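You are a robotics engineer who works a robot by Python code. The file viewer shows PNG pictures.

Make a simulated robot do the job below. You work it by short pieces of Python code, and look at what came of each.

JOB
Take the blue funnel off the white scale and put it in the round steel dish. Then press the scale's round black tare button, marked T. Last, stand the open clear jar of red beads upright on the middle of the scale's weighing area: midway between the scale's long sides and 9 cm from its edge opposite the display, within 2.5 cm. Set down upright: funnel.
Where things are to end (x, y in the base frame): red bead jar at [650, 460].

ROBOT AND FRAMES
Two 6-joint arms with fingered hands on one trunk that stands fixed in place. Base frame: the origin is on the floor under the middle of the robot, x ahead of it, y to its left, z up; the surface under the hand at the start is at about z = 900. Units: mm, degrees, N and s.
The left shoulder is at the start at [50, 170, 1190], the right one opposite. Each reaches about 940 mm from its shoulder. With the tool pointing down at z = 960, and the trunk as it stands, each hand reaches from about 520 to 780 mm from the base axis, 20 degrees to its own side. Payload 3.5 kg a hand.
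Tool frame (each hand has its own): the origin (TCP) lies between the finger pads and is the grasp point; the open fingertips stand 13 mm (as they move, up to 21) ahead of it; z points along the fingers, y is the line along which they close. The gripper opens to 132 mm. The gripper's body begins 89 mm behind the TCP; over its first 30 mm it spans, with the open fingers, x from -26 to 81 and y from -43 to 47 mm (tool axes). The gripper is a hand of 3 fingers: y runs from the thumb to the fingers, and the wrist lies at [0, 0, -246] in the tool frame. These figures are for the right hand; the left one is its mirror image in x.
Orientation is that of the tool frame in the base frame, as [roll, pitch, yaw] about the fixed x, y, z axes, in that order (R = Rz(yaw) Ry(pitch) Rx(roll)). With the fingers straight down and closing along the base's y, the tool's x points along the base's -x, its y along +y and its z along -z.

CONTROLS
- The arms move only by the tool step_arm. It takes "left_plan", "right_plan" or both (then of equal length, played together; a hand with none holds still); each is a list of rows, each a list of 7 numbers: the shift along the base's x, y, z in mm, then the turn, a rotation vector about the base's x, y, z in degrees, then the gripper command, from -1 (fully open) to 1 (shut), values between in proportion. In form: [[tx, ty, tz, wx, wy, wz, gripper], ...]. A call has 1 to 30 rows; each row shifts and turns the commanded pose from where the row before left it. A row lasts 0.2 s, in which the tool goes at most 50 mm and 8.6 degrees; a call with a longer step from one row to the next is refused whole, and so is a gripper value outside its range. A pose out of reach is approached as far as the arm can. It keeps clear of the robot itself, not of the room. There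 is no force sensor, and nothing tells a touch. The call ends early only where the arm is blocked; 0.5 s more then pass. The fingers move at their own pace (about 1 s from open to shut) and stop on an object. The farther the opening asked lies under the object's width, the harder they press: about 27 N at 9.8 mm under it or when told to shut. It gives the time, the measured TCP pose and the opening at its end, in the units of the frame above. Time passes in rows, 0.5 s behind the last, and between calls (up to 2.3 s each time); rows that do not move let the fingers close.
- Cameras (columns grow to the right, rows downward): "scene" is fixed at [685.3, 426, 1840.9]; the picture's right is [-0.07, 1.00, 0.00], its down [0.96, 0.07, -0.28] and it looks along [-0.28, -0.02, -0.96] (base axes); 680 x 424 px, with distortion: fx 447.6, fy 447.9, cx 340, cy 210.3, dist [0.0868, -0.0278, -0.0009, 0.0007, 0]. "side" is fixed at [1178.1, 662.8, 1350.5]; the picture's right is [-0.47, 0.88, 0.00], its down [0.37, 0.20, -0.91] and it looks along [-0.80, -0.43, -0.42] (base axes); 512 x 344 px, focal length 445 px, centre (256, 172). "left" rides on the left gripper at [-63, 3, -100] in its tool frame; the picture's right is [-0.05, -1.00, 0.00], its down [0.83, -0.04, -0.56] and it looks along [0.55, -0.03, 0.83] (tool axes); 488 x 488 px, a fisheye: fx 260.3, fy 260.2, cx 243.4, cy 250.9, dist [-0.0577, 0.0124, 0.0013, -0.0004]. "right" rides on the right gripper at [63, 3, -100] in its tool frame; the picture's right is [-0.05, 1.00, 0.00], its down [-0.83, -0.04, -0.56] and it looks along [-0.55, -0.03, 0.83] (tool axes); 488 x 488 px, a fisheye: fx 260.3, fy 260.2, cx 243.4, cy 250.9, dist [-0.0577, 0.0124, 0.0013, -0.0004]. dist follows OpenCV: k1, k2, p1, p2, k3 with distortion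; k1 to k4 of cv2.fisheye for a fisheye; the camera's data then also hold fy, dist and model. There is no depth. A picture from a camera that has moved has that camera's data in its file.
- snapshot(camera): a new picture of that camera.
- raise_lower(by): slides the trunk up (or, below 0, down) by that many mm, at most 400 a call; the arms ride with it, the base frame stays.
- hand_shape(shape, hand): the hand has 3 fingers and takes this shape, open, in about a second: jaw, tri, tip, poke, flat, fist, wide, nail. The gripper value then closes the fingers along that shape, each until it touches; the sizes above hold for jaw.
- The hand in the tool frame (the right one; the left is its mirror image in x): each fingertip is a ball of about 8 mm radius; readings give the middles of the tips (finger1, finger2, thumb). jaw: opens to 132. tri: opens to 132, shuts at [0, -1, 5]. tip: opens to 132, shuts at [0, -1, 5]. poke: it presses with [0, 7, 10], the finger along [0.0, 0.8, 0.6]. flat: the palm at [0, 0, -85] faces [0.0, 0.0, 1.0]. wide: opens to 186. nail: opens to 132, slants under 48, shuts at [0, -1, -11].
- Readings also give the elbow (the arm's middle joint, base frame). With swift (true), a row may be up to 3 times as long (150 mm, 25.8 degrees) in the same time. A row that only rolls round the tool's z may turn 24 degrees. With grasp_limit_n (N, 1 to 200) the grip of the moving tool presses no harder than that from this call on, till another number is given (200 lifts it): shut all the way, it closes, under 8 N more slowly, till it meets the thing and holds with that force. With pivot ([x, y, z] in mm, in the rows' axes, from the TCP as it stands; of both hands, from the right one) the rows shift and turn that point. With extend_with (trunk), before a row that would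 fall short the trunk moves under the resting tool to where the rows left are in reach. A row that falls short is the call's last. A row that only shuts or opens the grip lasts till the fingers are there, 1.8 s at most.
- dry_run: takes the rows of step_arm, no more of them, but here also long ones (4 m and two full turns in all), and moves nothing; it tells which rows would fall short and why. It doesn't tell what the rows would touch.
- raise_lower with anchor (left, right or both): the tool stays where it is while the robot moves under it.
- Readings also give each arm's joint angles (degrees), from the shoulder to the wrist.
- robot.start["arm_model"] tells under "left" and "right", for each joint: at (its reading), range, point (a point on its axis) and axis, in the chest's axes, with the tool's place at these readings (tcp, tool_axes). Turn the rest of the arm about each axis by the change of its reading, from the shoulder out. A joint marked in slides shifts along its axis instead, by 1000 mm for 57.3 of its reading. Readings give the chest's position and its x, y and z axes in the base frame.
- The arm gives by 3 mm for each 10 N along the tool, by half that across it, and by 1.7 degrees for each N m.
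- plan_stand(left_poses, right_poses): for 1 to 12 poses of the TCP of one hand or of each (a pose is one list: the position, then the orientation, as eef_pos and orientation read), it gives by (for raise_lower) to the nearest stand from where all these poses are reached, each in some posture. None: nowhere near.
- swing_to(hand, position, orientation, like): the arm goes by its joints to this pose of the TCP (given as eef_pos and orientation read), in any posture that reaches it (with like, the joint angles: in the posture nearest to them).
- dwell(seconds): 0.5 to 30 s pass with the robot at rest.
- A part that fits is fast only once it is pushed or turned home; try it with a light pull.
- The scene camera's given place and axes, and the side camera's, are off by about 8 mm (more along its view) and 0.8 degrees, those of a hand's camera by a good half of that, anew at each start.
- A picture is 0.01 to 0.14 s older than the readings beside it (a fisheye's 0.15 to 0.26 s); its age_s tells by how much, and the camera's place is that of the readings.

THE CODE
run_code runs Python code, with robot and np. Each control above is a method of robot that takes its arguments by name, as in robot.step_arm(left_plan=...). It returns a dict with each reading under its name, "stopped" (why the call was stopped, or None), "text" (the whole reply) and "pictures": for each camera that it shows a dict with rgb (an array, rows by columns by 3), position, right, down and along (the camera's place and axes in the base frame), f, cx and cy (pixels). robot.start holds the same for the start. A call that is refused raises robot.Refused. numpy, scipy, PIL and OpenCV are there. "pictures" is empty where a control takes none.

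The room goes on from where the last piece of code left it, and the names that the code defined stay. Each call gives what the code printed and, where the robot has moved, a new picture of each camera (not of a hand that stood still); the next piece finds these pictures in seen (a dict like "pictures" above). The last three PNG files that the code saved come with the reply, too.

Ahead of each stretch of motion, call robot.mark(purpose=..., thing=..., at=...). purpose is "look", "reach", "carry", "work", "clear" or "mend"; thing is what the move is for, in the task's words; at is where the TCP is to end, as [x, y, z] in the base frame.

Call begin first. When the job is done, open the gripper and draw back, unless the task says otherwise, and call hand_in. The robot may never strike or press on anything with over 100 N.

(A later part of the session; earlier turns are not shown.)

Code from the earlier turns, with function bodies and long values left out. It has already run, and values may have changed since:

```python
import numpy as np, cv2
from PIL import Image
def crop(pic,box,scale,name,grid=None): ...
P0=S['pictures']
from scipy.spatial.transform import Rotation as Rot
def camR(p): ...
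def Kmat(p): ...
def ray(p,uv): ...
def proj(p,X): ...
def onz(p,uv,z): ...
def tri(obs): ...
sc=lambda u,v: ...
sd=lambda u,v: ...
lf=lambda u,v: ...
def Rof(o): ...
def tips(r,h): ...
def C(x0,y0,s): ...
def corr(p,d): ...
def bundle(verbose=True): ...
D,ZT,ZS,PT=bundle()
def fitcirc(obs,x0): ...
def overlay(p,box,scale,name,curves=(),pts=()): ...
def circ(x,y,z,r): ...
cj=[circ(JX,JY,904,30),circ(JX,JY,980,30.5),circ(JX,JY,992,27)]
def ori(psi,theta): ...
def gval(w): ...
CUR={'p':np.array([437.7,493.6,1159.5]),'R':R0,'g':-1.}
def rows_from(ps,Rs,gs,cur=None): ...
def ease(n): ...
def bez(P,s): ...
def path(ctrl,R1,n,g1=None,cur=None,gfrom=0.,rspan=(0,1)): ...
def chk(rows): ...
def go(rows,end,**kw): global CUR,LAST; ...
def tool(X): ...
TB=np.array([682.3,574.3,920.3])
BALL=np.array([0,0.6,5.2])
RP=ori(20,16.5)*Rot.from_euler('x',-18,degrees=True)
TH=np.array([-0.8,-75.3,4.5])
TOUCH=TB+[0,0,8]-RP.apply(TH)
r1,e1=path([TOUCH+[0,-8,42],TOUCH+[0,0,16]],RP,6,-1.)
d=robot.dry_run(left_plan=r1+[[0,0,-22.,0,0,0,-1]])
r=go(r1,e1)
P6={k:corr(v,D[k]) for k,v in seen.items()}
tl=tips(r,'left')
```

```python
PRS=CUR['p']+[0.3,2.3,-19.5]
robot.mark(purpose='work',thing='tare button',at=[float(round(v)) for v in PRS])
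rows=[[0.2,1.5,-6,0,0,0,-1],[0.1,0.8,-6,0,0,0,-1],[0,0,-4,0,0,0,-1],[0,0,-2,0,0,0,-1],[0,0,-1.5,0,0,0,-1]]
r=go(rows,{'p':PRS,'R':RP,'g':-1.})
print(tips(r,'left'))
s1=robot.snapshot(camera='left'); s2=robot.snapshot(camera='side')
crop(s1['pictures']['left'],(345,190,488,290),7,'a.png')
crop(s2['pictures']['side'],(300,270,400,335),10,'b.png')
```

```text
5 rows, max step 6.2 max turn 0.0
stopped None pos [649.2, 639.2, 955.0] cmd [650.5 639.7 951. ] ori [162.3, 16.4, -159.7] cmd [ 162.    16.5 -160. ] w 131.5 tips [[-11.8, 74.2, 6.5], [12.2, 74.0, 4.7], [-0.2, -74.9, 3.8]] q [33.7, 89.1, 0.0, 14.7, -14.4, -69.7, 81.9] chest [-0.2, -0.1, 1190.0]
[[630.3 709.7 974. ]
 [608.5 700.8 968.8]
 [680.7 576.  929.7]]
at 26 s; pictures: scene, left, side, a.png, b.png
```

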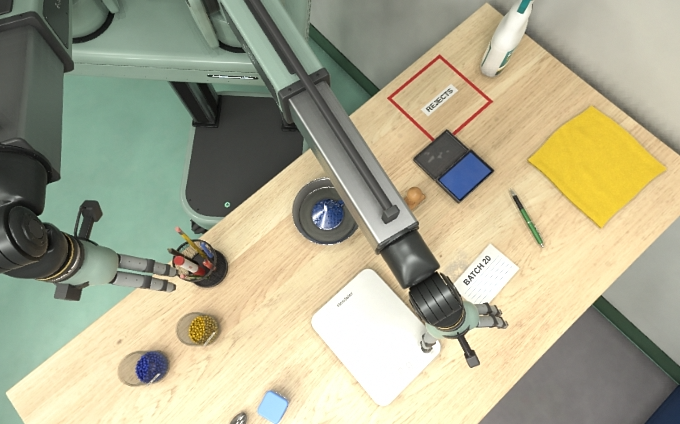

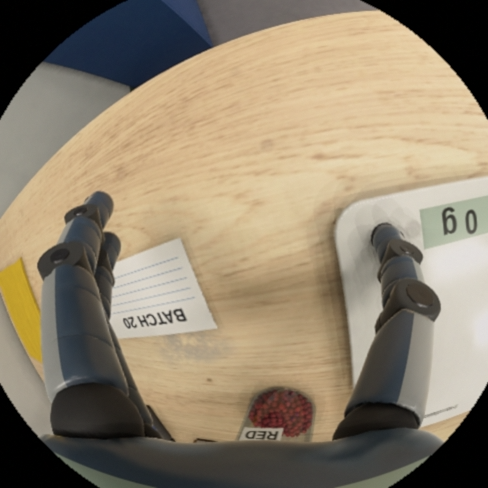

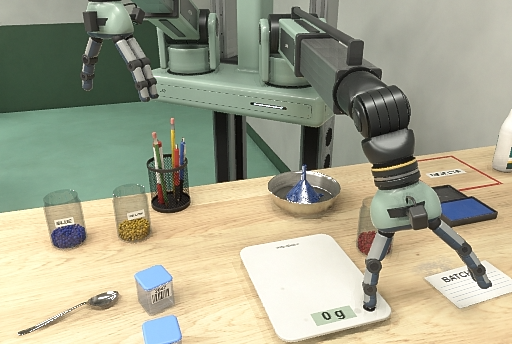

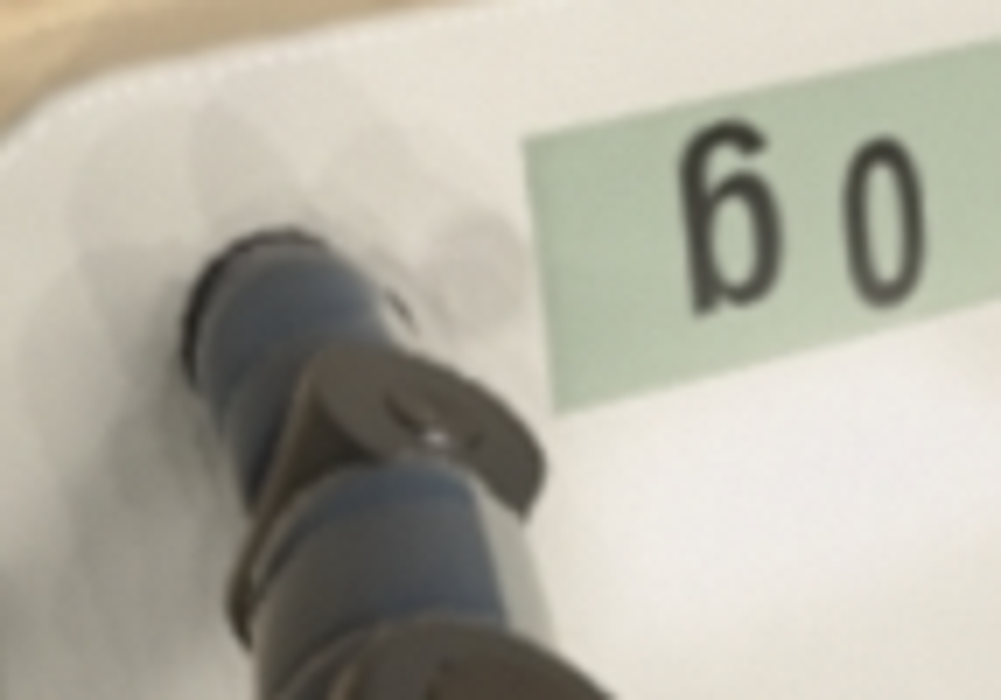

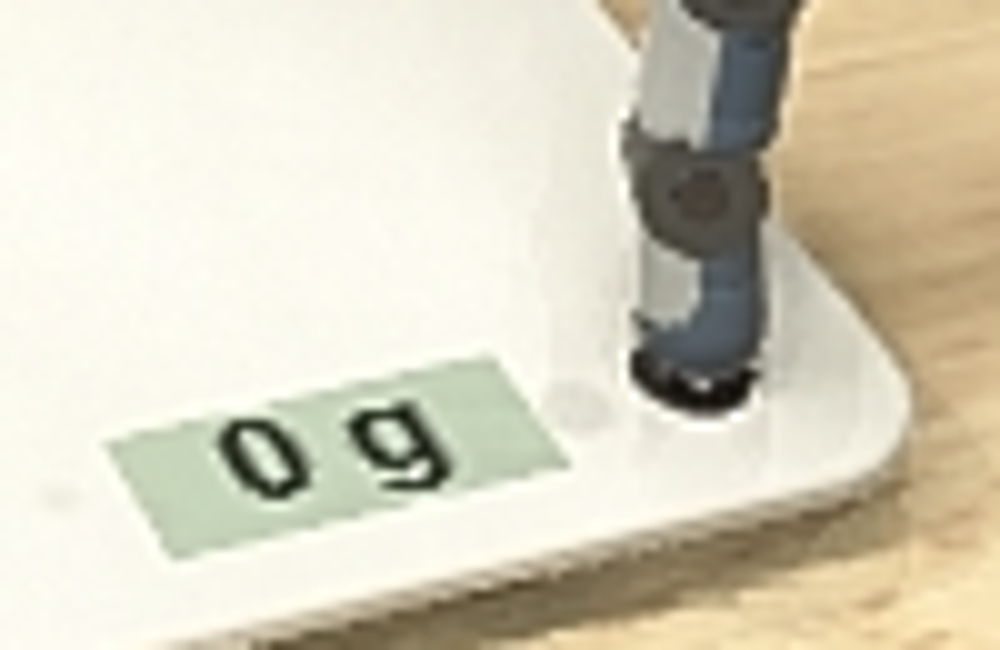

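```python
RJ=ori(20,0); JG=np.array([511.3,538.0,963.])
r0=[[0,0,8,0,0,0,-1],[0,0,14,0,0,0,-1]]
c={'p':CUR['p']+[0,0,22],'R':RP,'g':-1.}
r1,e1=path([[648,638,1040],[520,545,1065],JG+[0,0,50]],RJ,11,gval(100),cur=c,gfrom=.2)
d=robot.dry_run(left_plan=r0+r1+[[0,0,-50.,0,0,0,0],[0,0,50.,0,0,0,0],[137,-78.,0,0,0,0,0],[0,0,-35.,0,0,0,0]]); print(d['text'])
assert 'every row is in reach' in d['text']
robot.mark(purpose='reach',thing='red bead jar',at=[float(round(v)) for v in JG])
r=go(r0+r1,e1)
```

```text
every row is in reach
left fingertips at the last pose, as now bent (base frame): [[634.0, 533.0, 971.0], [611.0, 525.0, 972.0], [674.0, 389.0, 973.0]]
13 rows, max step 31.3 max turn 3.0
stopped None pos [510.8, 538.1, 1012.6] cmd [ 511.3  538.  1013. ] ori [-179.9, 0.1, -159.9] cmd [-180.    0. -160.] w 98.6 tips [[-12.1, 57.9, 4.8], [12.1, 58.5, 5.1], [-0.4, -58.1, 3.9]] q [38.6, 96.8, 0.0, 9.9, 0.0, -96.9, 71.5] chest [0.2, 0.1, 1189.9]
at 30 s; pictures: scene, left, side
```

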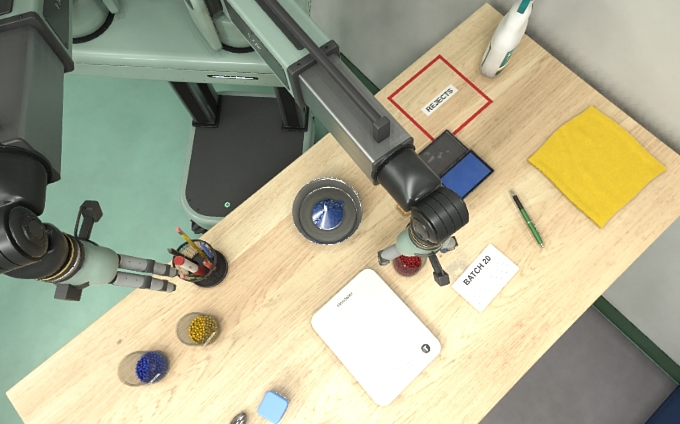

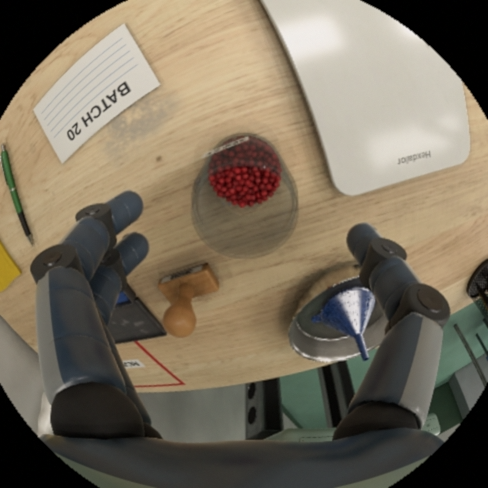

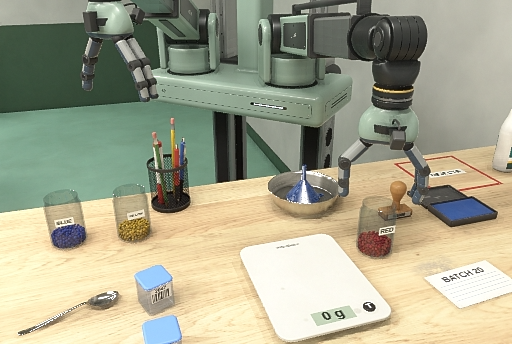

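```python
P7={k:corr(v,D[k]) for k,v in seen.items()}
overlay(P7['left'],(170,115,320,275),6,'a.png',cj,[])
```

```text
at 30 s; pictures: a.png
```

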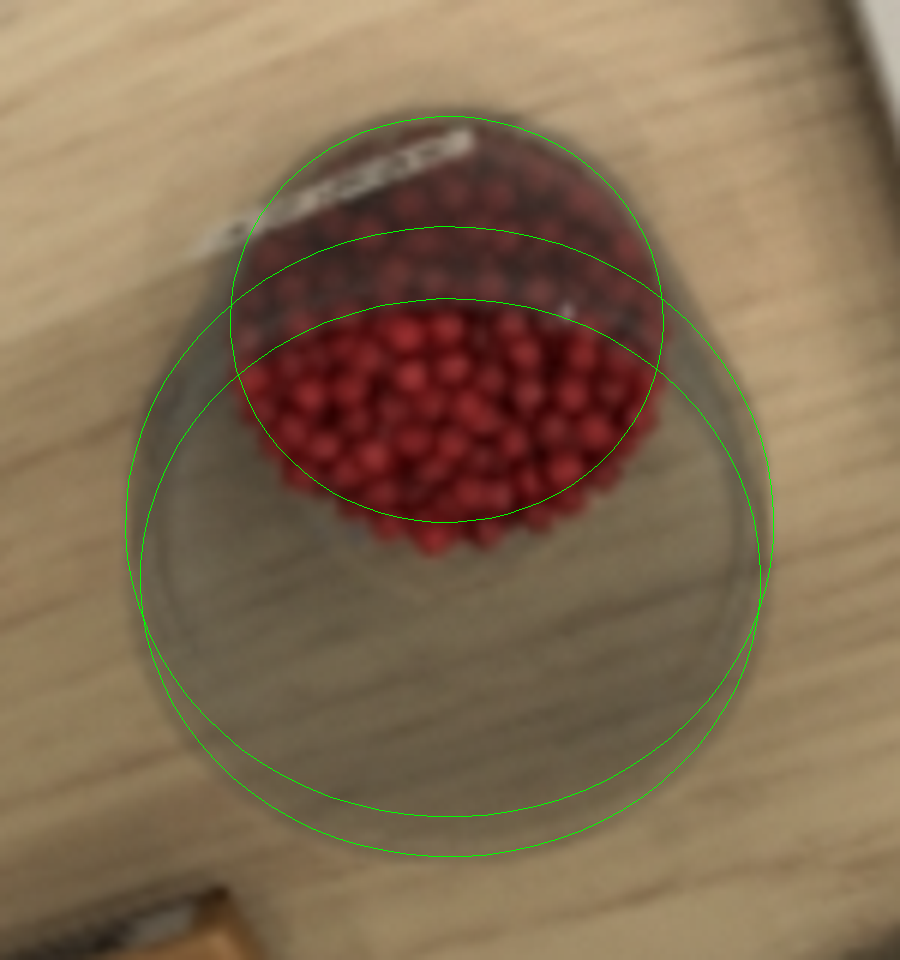

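```python
r1,e1=path([JG],RJ,5,gval(82),gfrom=.3)
e1['g']=1.
r=go(r1+[[0,0,0,0,0,0,gval(82)],[0,0,0,0,0,0,1.]],e1,grasp_limit_n=18)
```

```text
7 rows, max step 13.5 max turn 0.0
stopped None pos [511.5, 536.6, 962.8] cmd [511.3 538.  963. ] ori [-179.9, 0.2, -159.9] cmd [-180.    0. -160.] w 53.6 tips [[-12.2, 33.9, 5.0], [12.7, 34.4, 4.5], [0.7, -37.3, 4.8]] q [38.5, 92.0, 0.0, 9.7, 0.0, -92.0, 71.7] chest [0.2, 0.2, 1189.9]
at 33 s; pictures: scene, left, side
```

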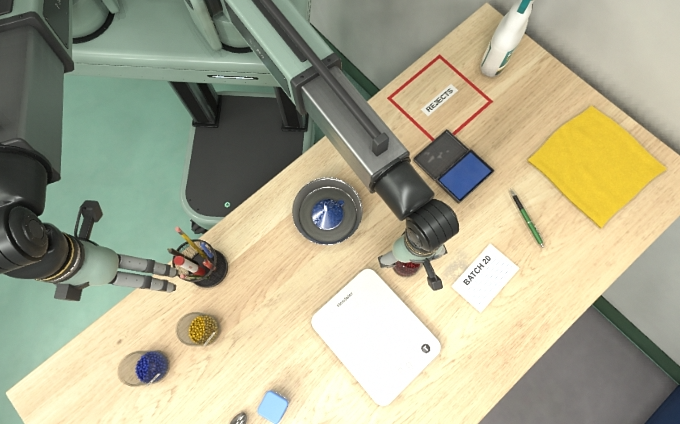

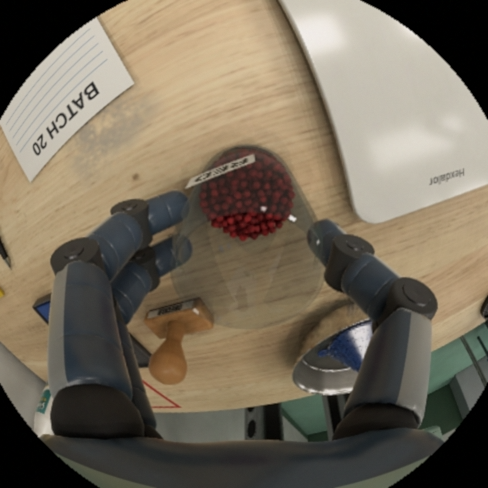

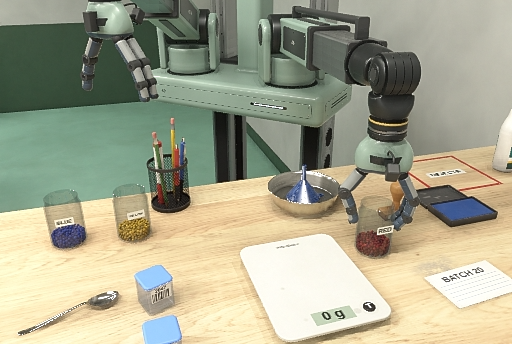

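```python
PL=np.array([648.8,461.0,980.])
robot.mark(purpose='carry',thing='red bead jar',at=[float(round(v)) for v in PL])
r1,e1=path([JG+[0,0,68],PL+[0,0,55],PL+[0,0,11]],RJ,14)
r=go(r1,e1)
```

```text
14 rows, max step 23.1 max turn 0.0
stopped None pos [648.8, 460.7, 990.3] cmd [648.8 461.  991. ] ori [-179.9, 0.1, -159.9] cmd [-180.    0. -160.] w 53.6 tips [[-12.2, 33.9, 5.0], [12.7, 34.4, 4.5], [0.7, -37.3, 4.8]] q [25.9, 94.2, 0.0, 14.1, 0.0, -94.2, 84.3] chest [0.4, 0.1, 1189.9]
at 36 s; pictures: scene, left, side
```

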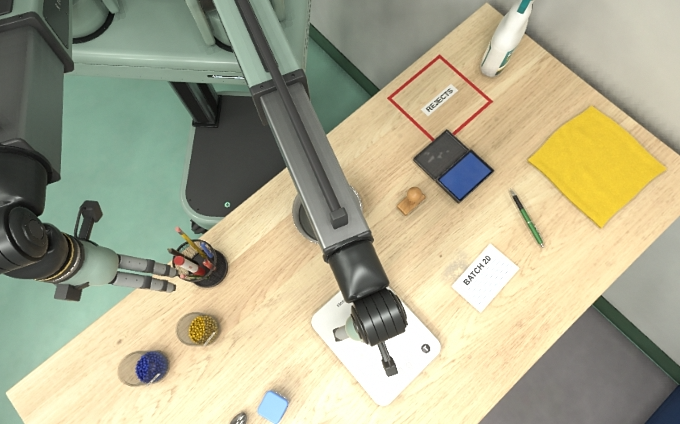

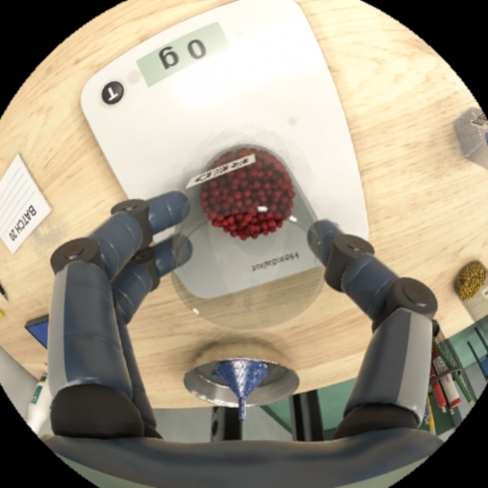

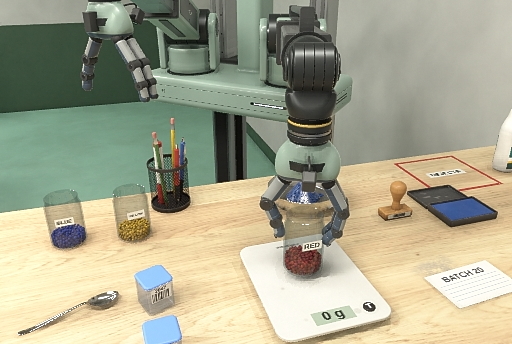

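```python
rows=[[0,0,-4,0,0,0,1],[0,0,-3.5,0,0,0,1],[0,0,-2,0,0,0,1],[0,0,-1.5,0,0,0,1]]
r=go(rows,{'p':PL.copy(),'R':RJ,'g':1.})
```

```text
4 rows, max step 4.0 max turn 0.0
stopped None pos [648.0, 460.3, 981.4] cmd [648.8 461.  980. ] ori [-179.9, 0.2, -159.9] cmd [-180.    0. -160.] w 53.6 tips [[-12.2, 33.9, 5.0], [12.7, 34.4, 4.5], [0.7, -37.3, 4.8]] q [25.9, 93.3, 0.0, 14.1, 0.0, -93.3, 84.3] chest [0.3, 0.1, 1189.9]
at 37 s; pictures: scene, left, side
```

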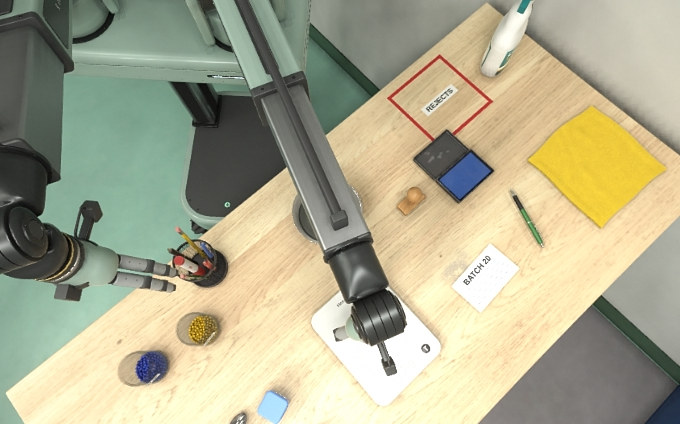

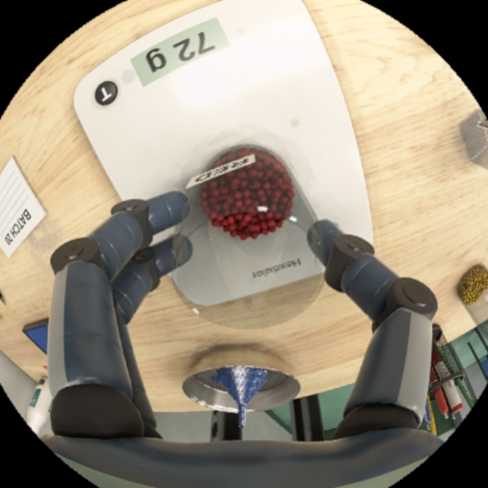

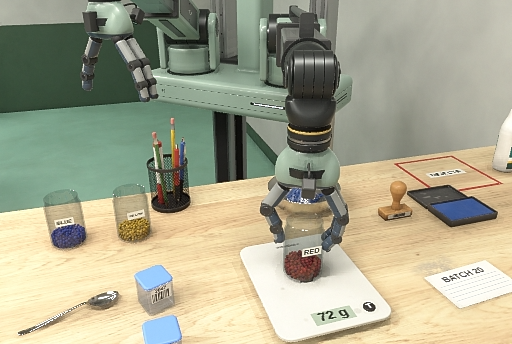

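```python
END=np.array([520,520,1140.])
robot.mark(purpose='clear',thing='red bead jar',at=[float(v) for v in END])
c={'p':CUR['p']+[0,0,30],'R':RJ,'g':-1.}
r0=[[0,0,0,0,0,0,gval(95)],[0,0,10,0,0,0,gval(115)],[0,0,20,0,0,0,-1.]]
r1,e1=path([c['p']+[0,0,90],END],RJ,8,-1.,cur=c)
d=robot.dry_run(left_plan=r0+r1); print(d['text'])
assert 'every row is in reach' in d['text']
r=go(r0+r1,e1)
```

```text
every row is in reach
left fingertips at the last pose, as now bent (base frame): [[519.0, 556.0, 1134.0], [497.0, 548.0, 1134.0], [532.0, 485.0, 1135.0]]
11 rows, max step 35.1 max turn 0.0
stopped None pos [521.6, 520.2, 1139.3] cmd [ 520.  520. 1140.] ori [-179.9, 0.2, -159.9] cmd [-180.    0. -160.] w 131.9 tips [[-12.0, 73.9, 4.5], [11.7, 74.0, 6.0], [-0.5, -74.9, 3.3]] q [36.6, 108.5, 0.0, 11.3, 0.1, -108.5, 73.5] chest [0.2, 0.1, 1189.9]
at 41 s; pictures: scene, left, side
```

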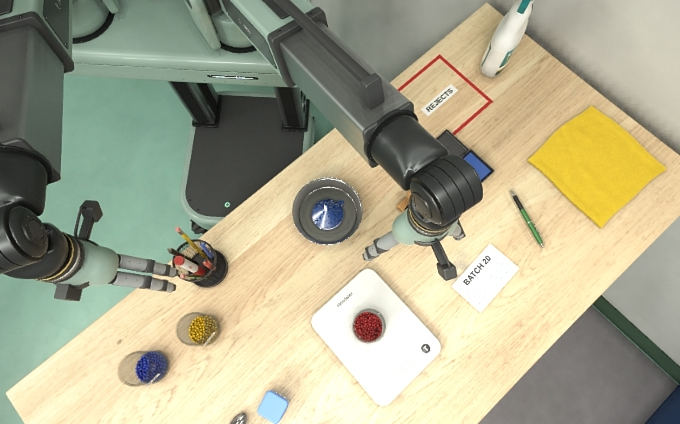

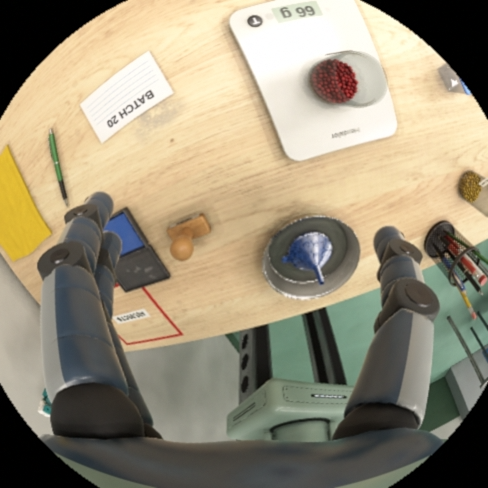

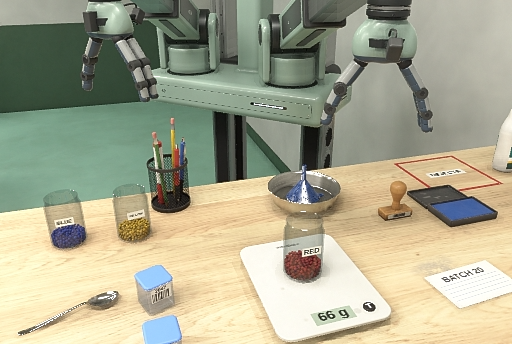

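```python
P8={k:corr(v,D[k]) for k,v in seen.items()}
im=P8['scene']['rgb'].astype(int); m=(im[...,0]>1.6*im[...,1])&(im[...,0]>70); m[:295]=0; m[360:]=0; m[:,:335]=0; m[:,400:]=0
v,u=np.nonzero(m); J=onz(P8['scene'],(u.mean(),v.mean()),935); print('jar',J)
uu=(J[0]+J[1])*.7071; vv=(J[1]-J[0])*.7071; print('from back edge',uu-693.4,'off the midline',vv+132.5)
overlay(P8['scene'],(280,165,460,415),4,'a.png',[circ(650,460,921,30.5)],[[650,460,921]])
overlay(P8['side'],(230,150,420,344),5,'b.png',[circ(650,460,921,30.5)],[])
df=np.abs(cv2.GaussianBlur(P8['side']['rgb'],(5,5),0).astype(int)-cv2.GaussianBlur(P0['side']['rgb'],(5,5),0).astype(int)).max(2)
Image.fromarray(np.clip(df*3,0,255).astype('uint8')).resize((1024,688)).save('c.png')
```

```text
jar [648.6 459.8 935. ]
from back edge 90.34807571548959 off the midline -1.0057966186058422
at 41 s; pictures: a.png, b.png, c.png
```

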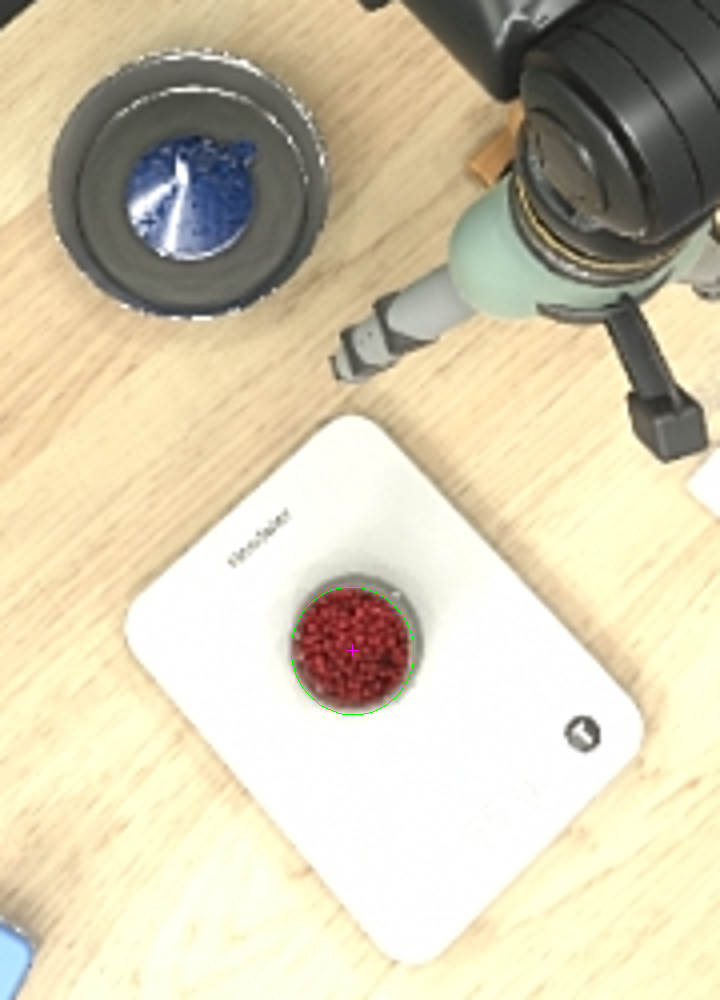

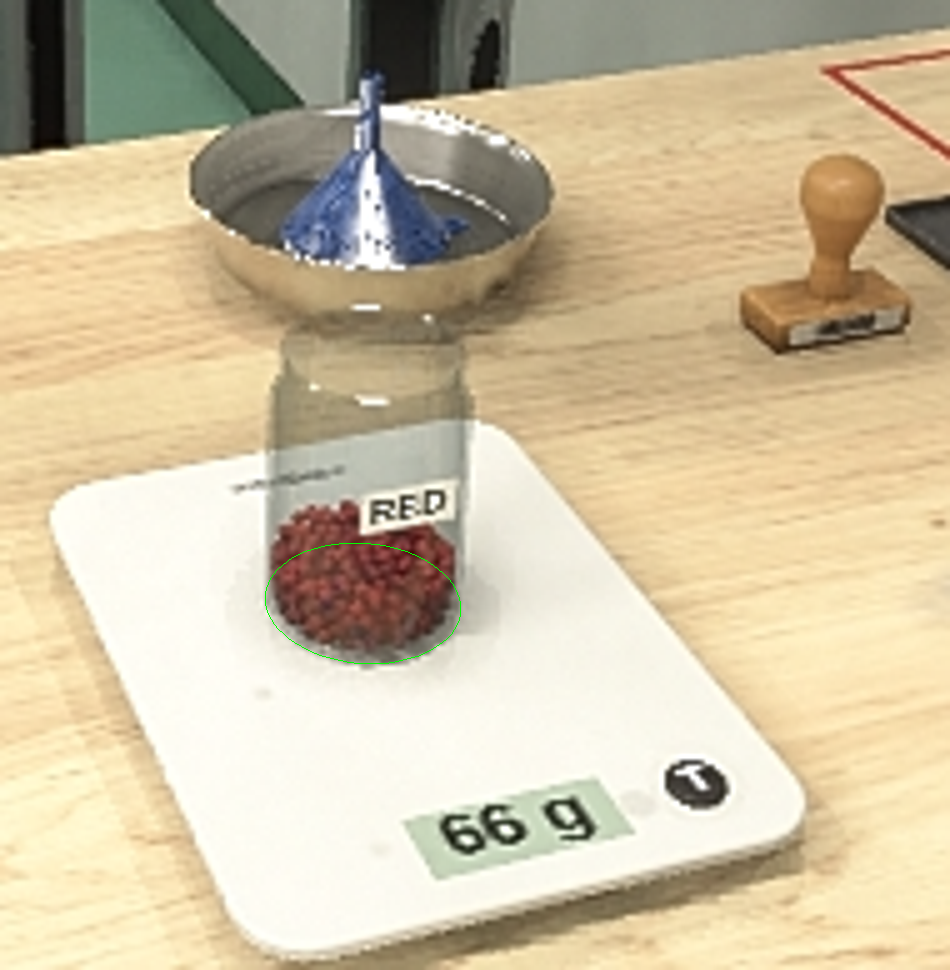

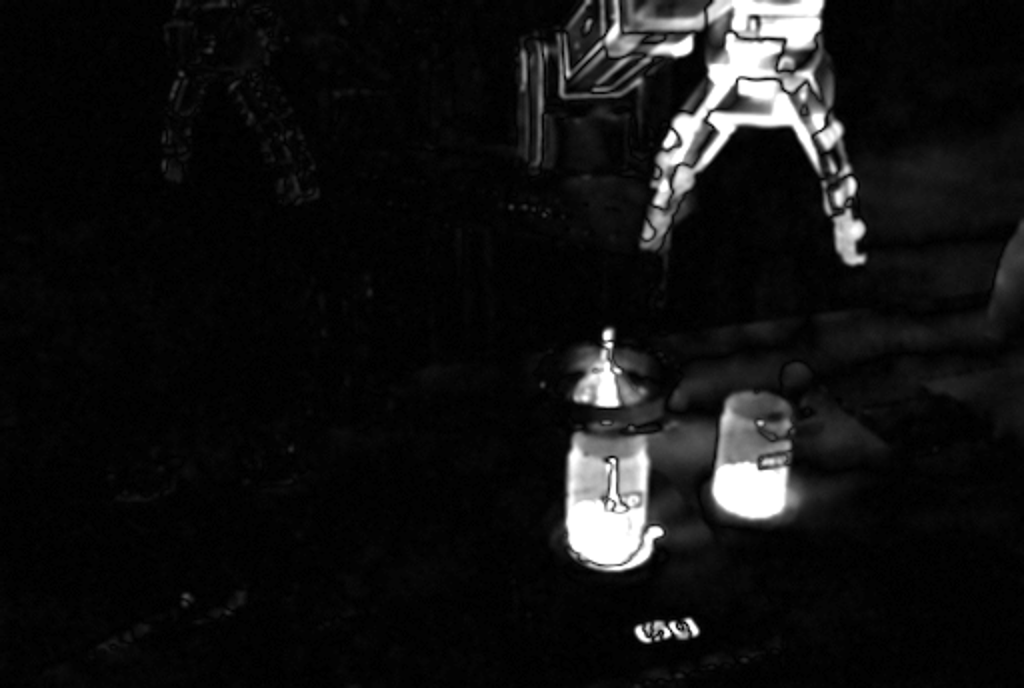

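Request:
hand_in()

```text
Handed in.
```

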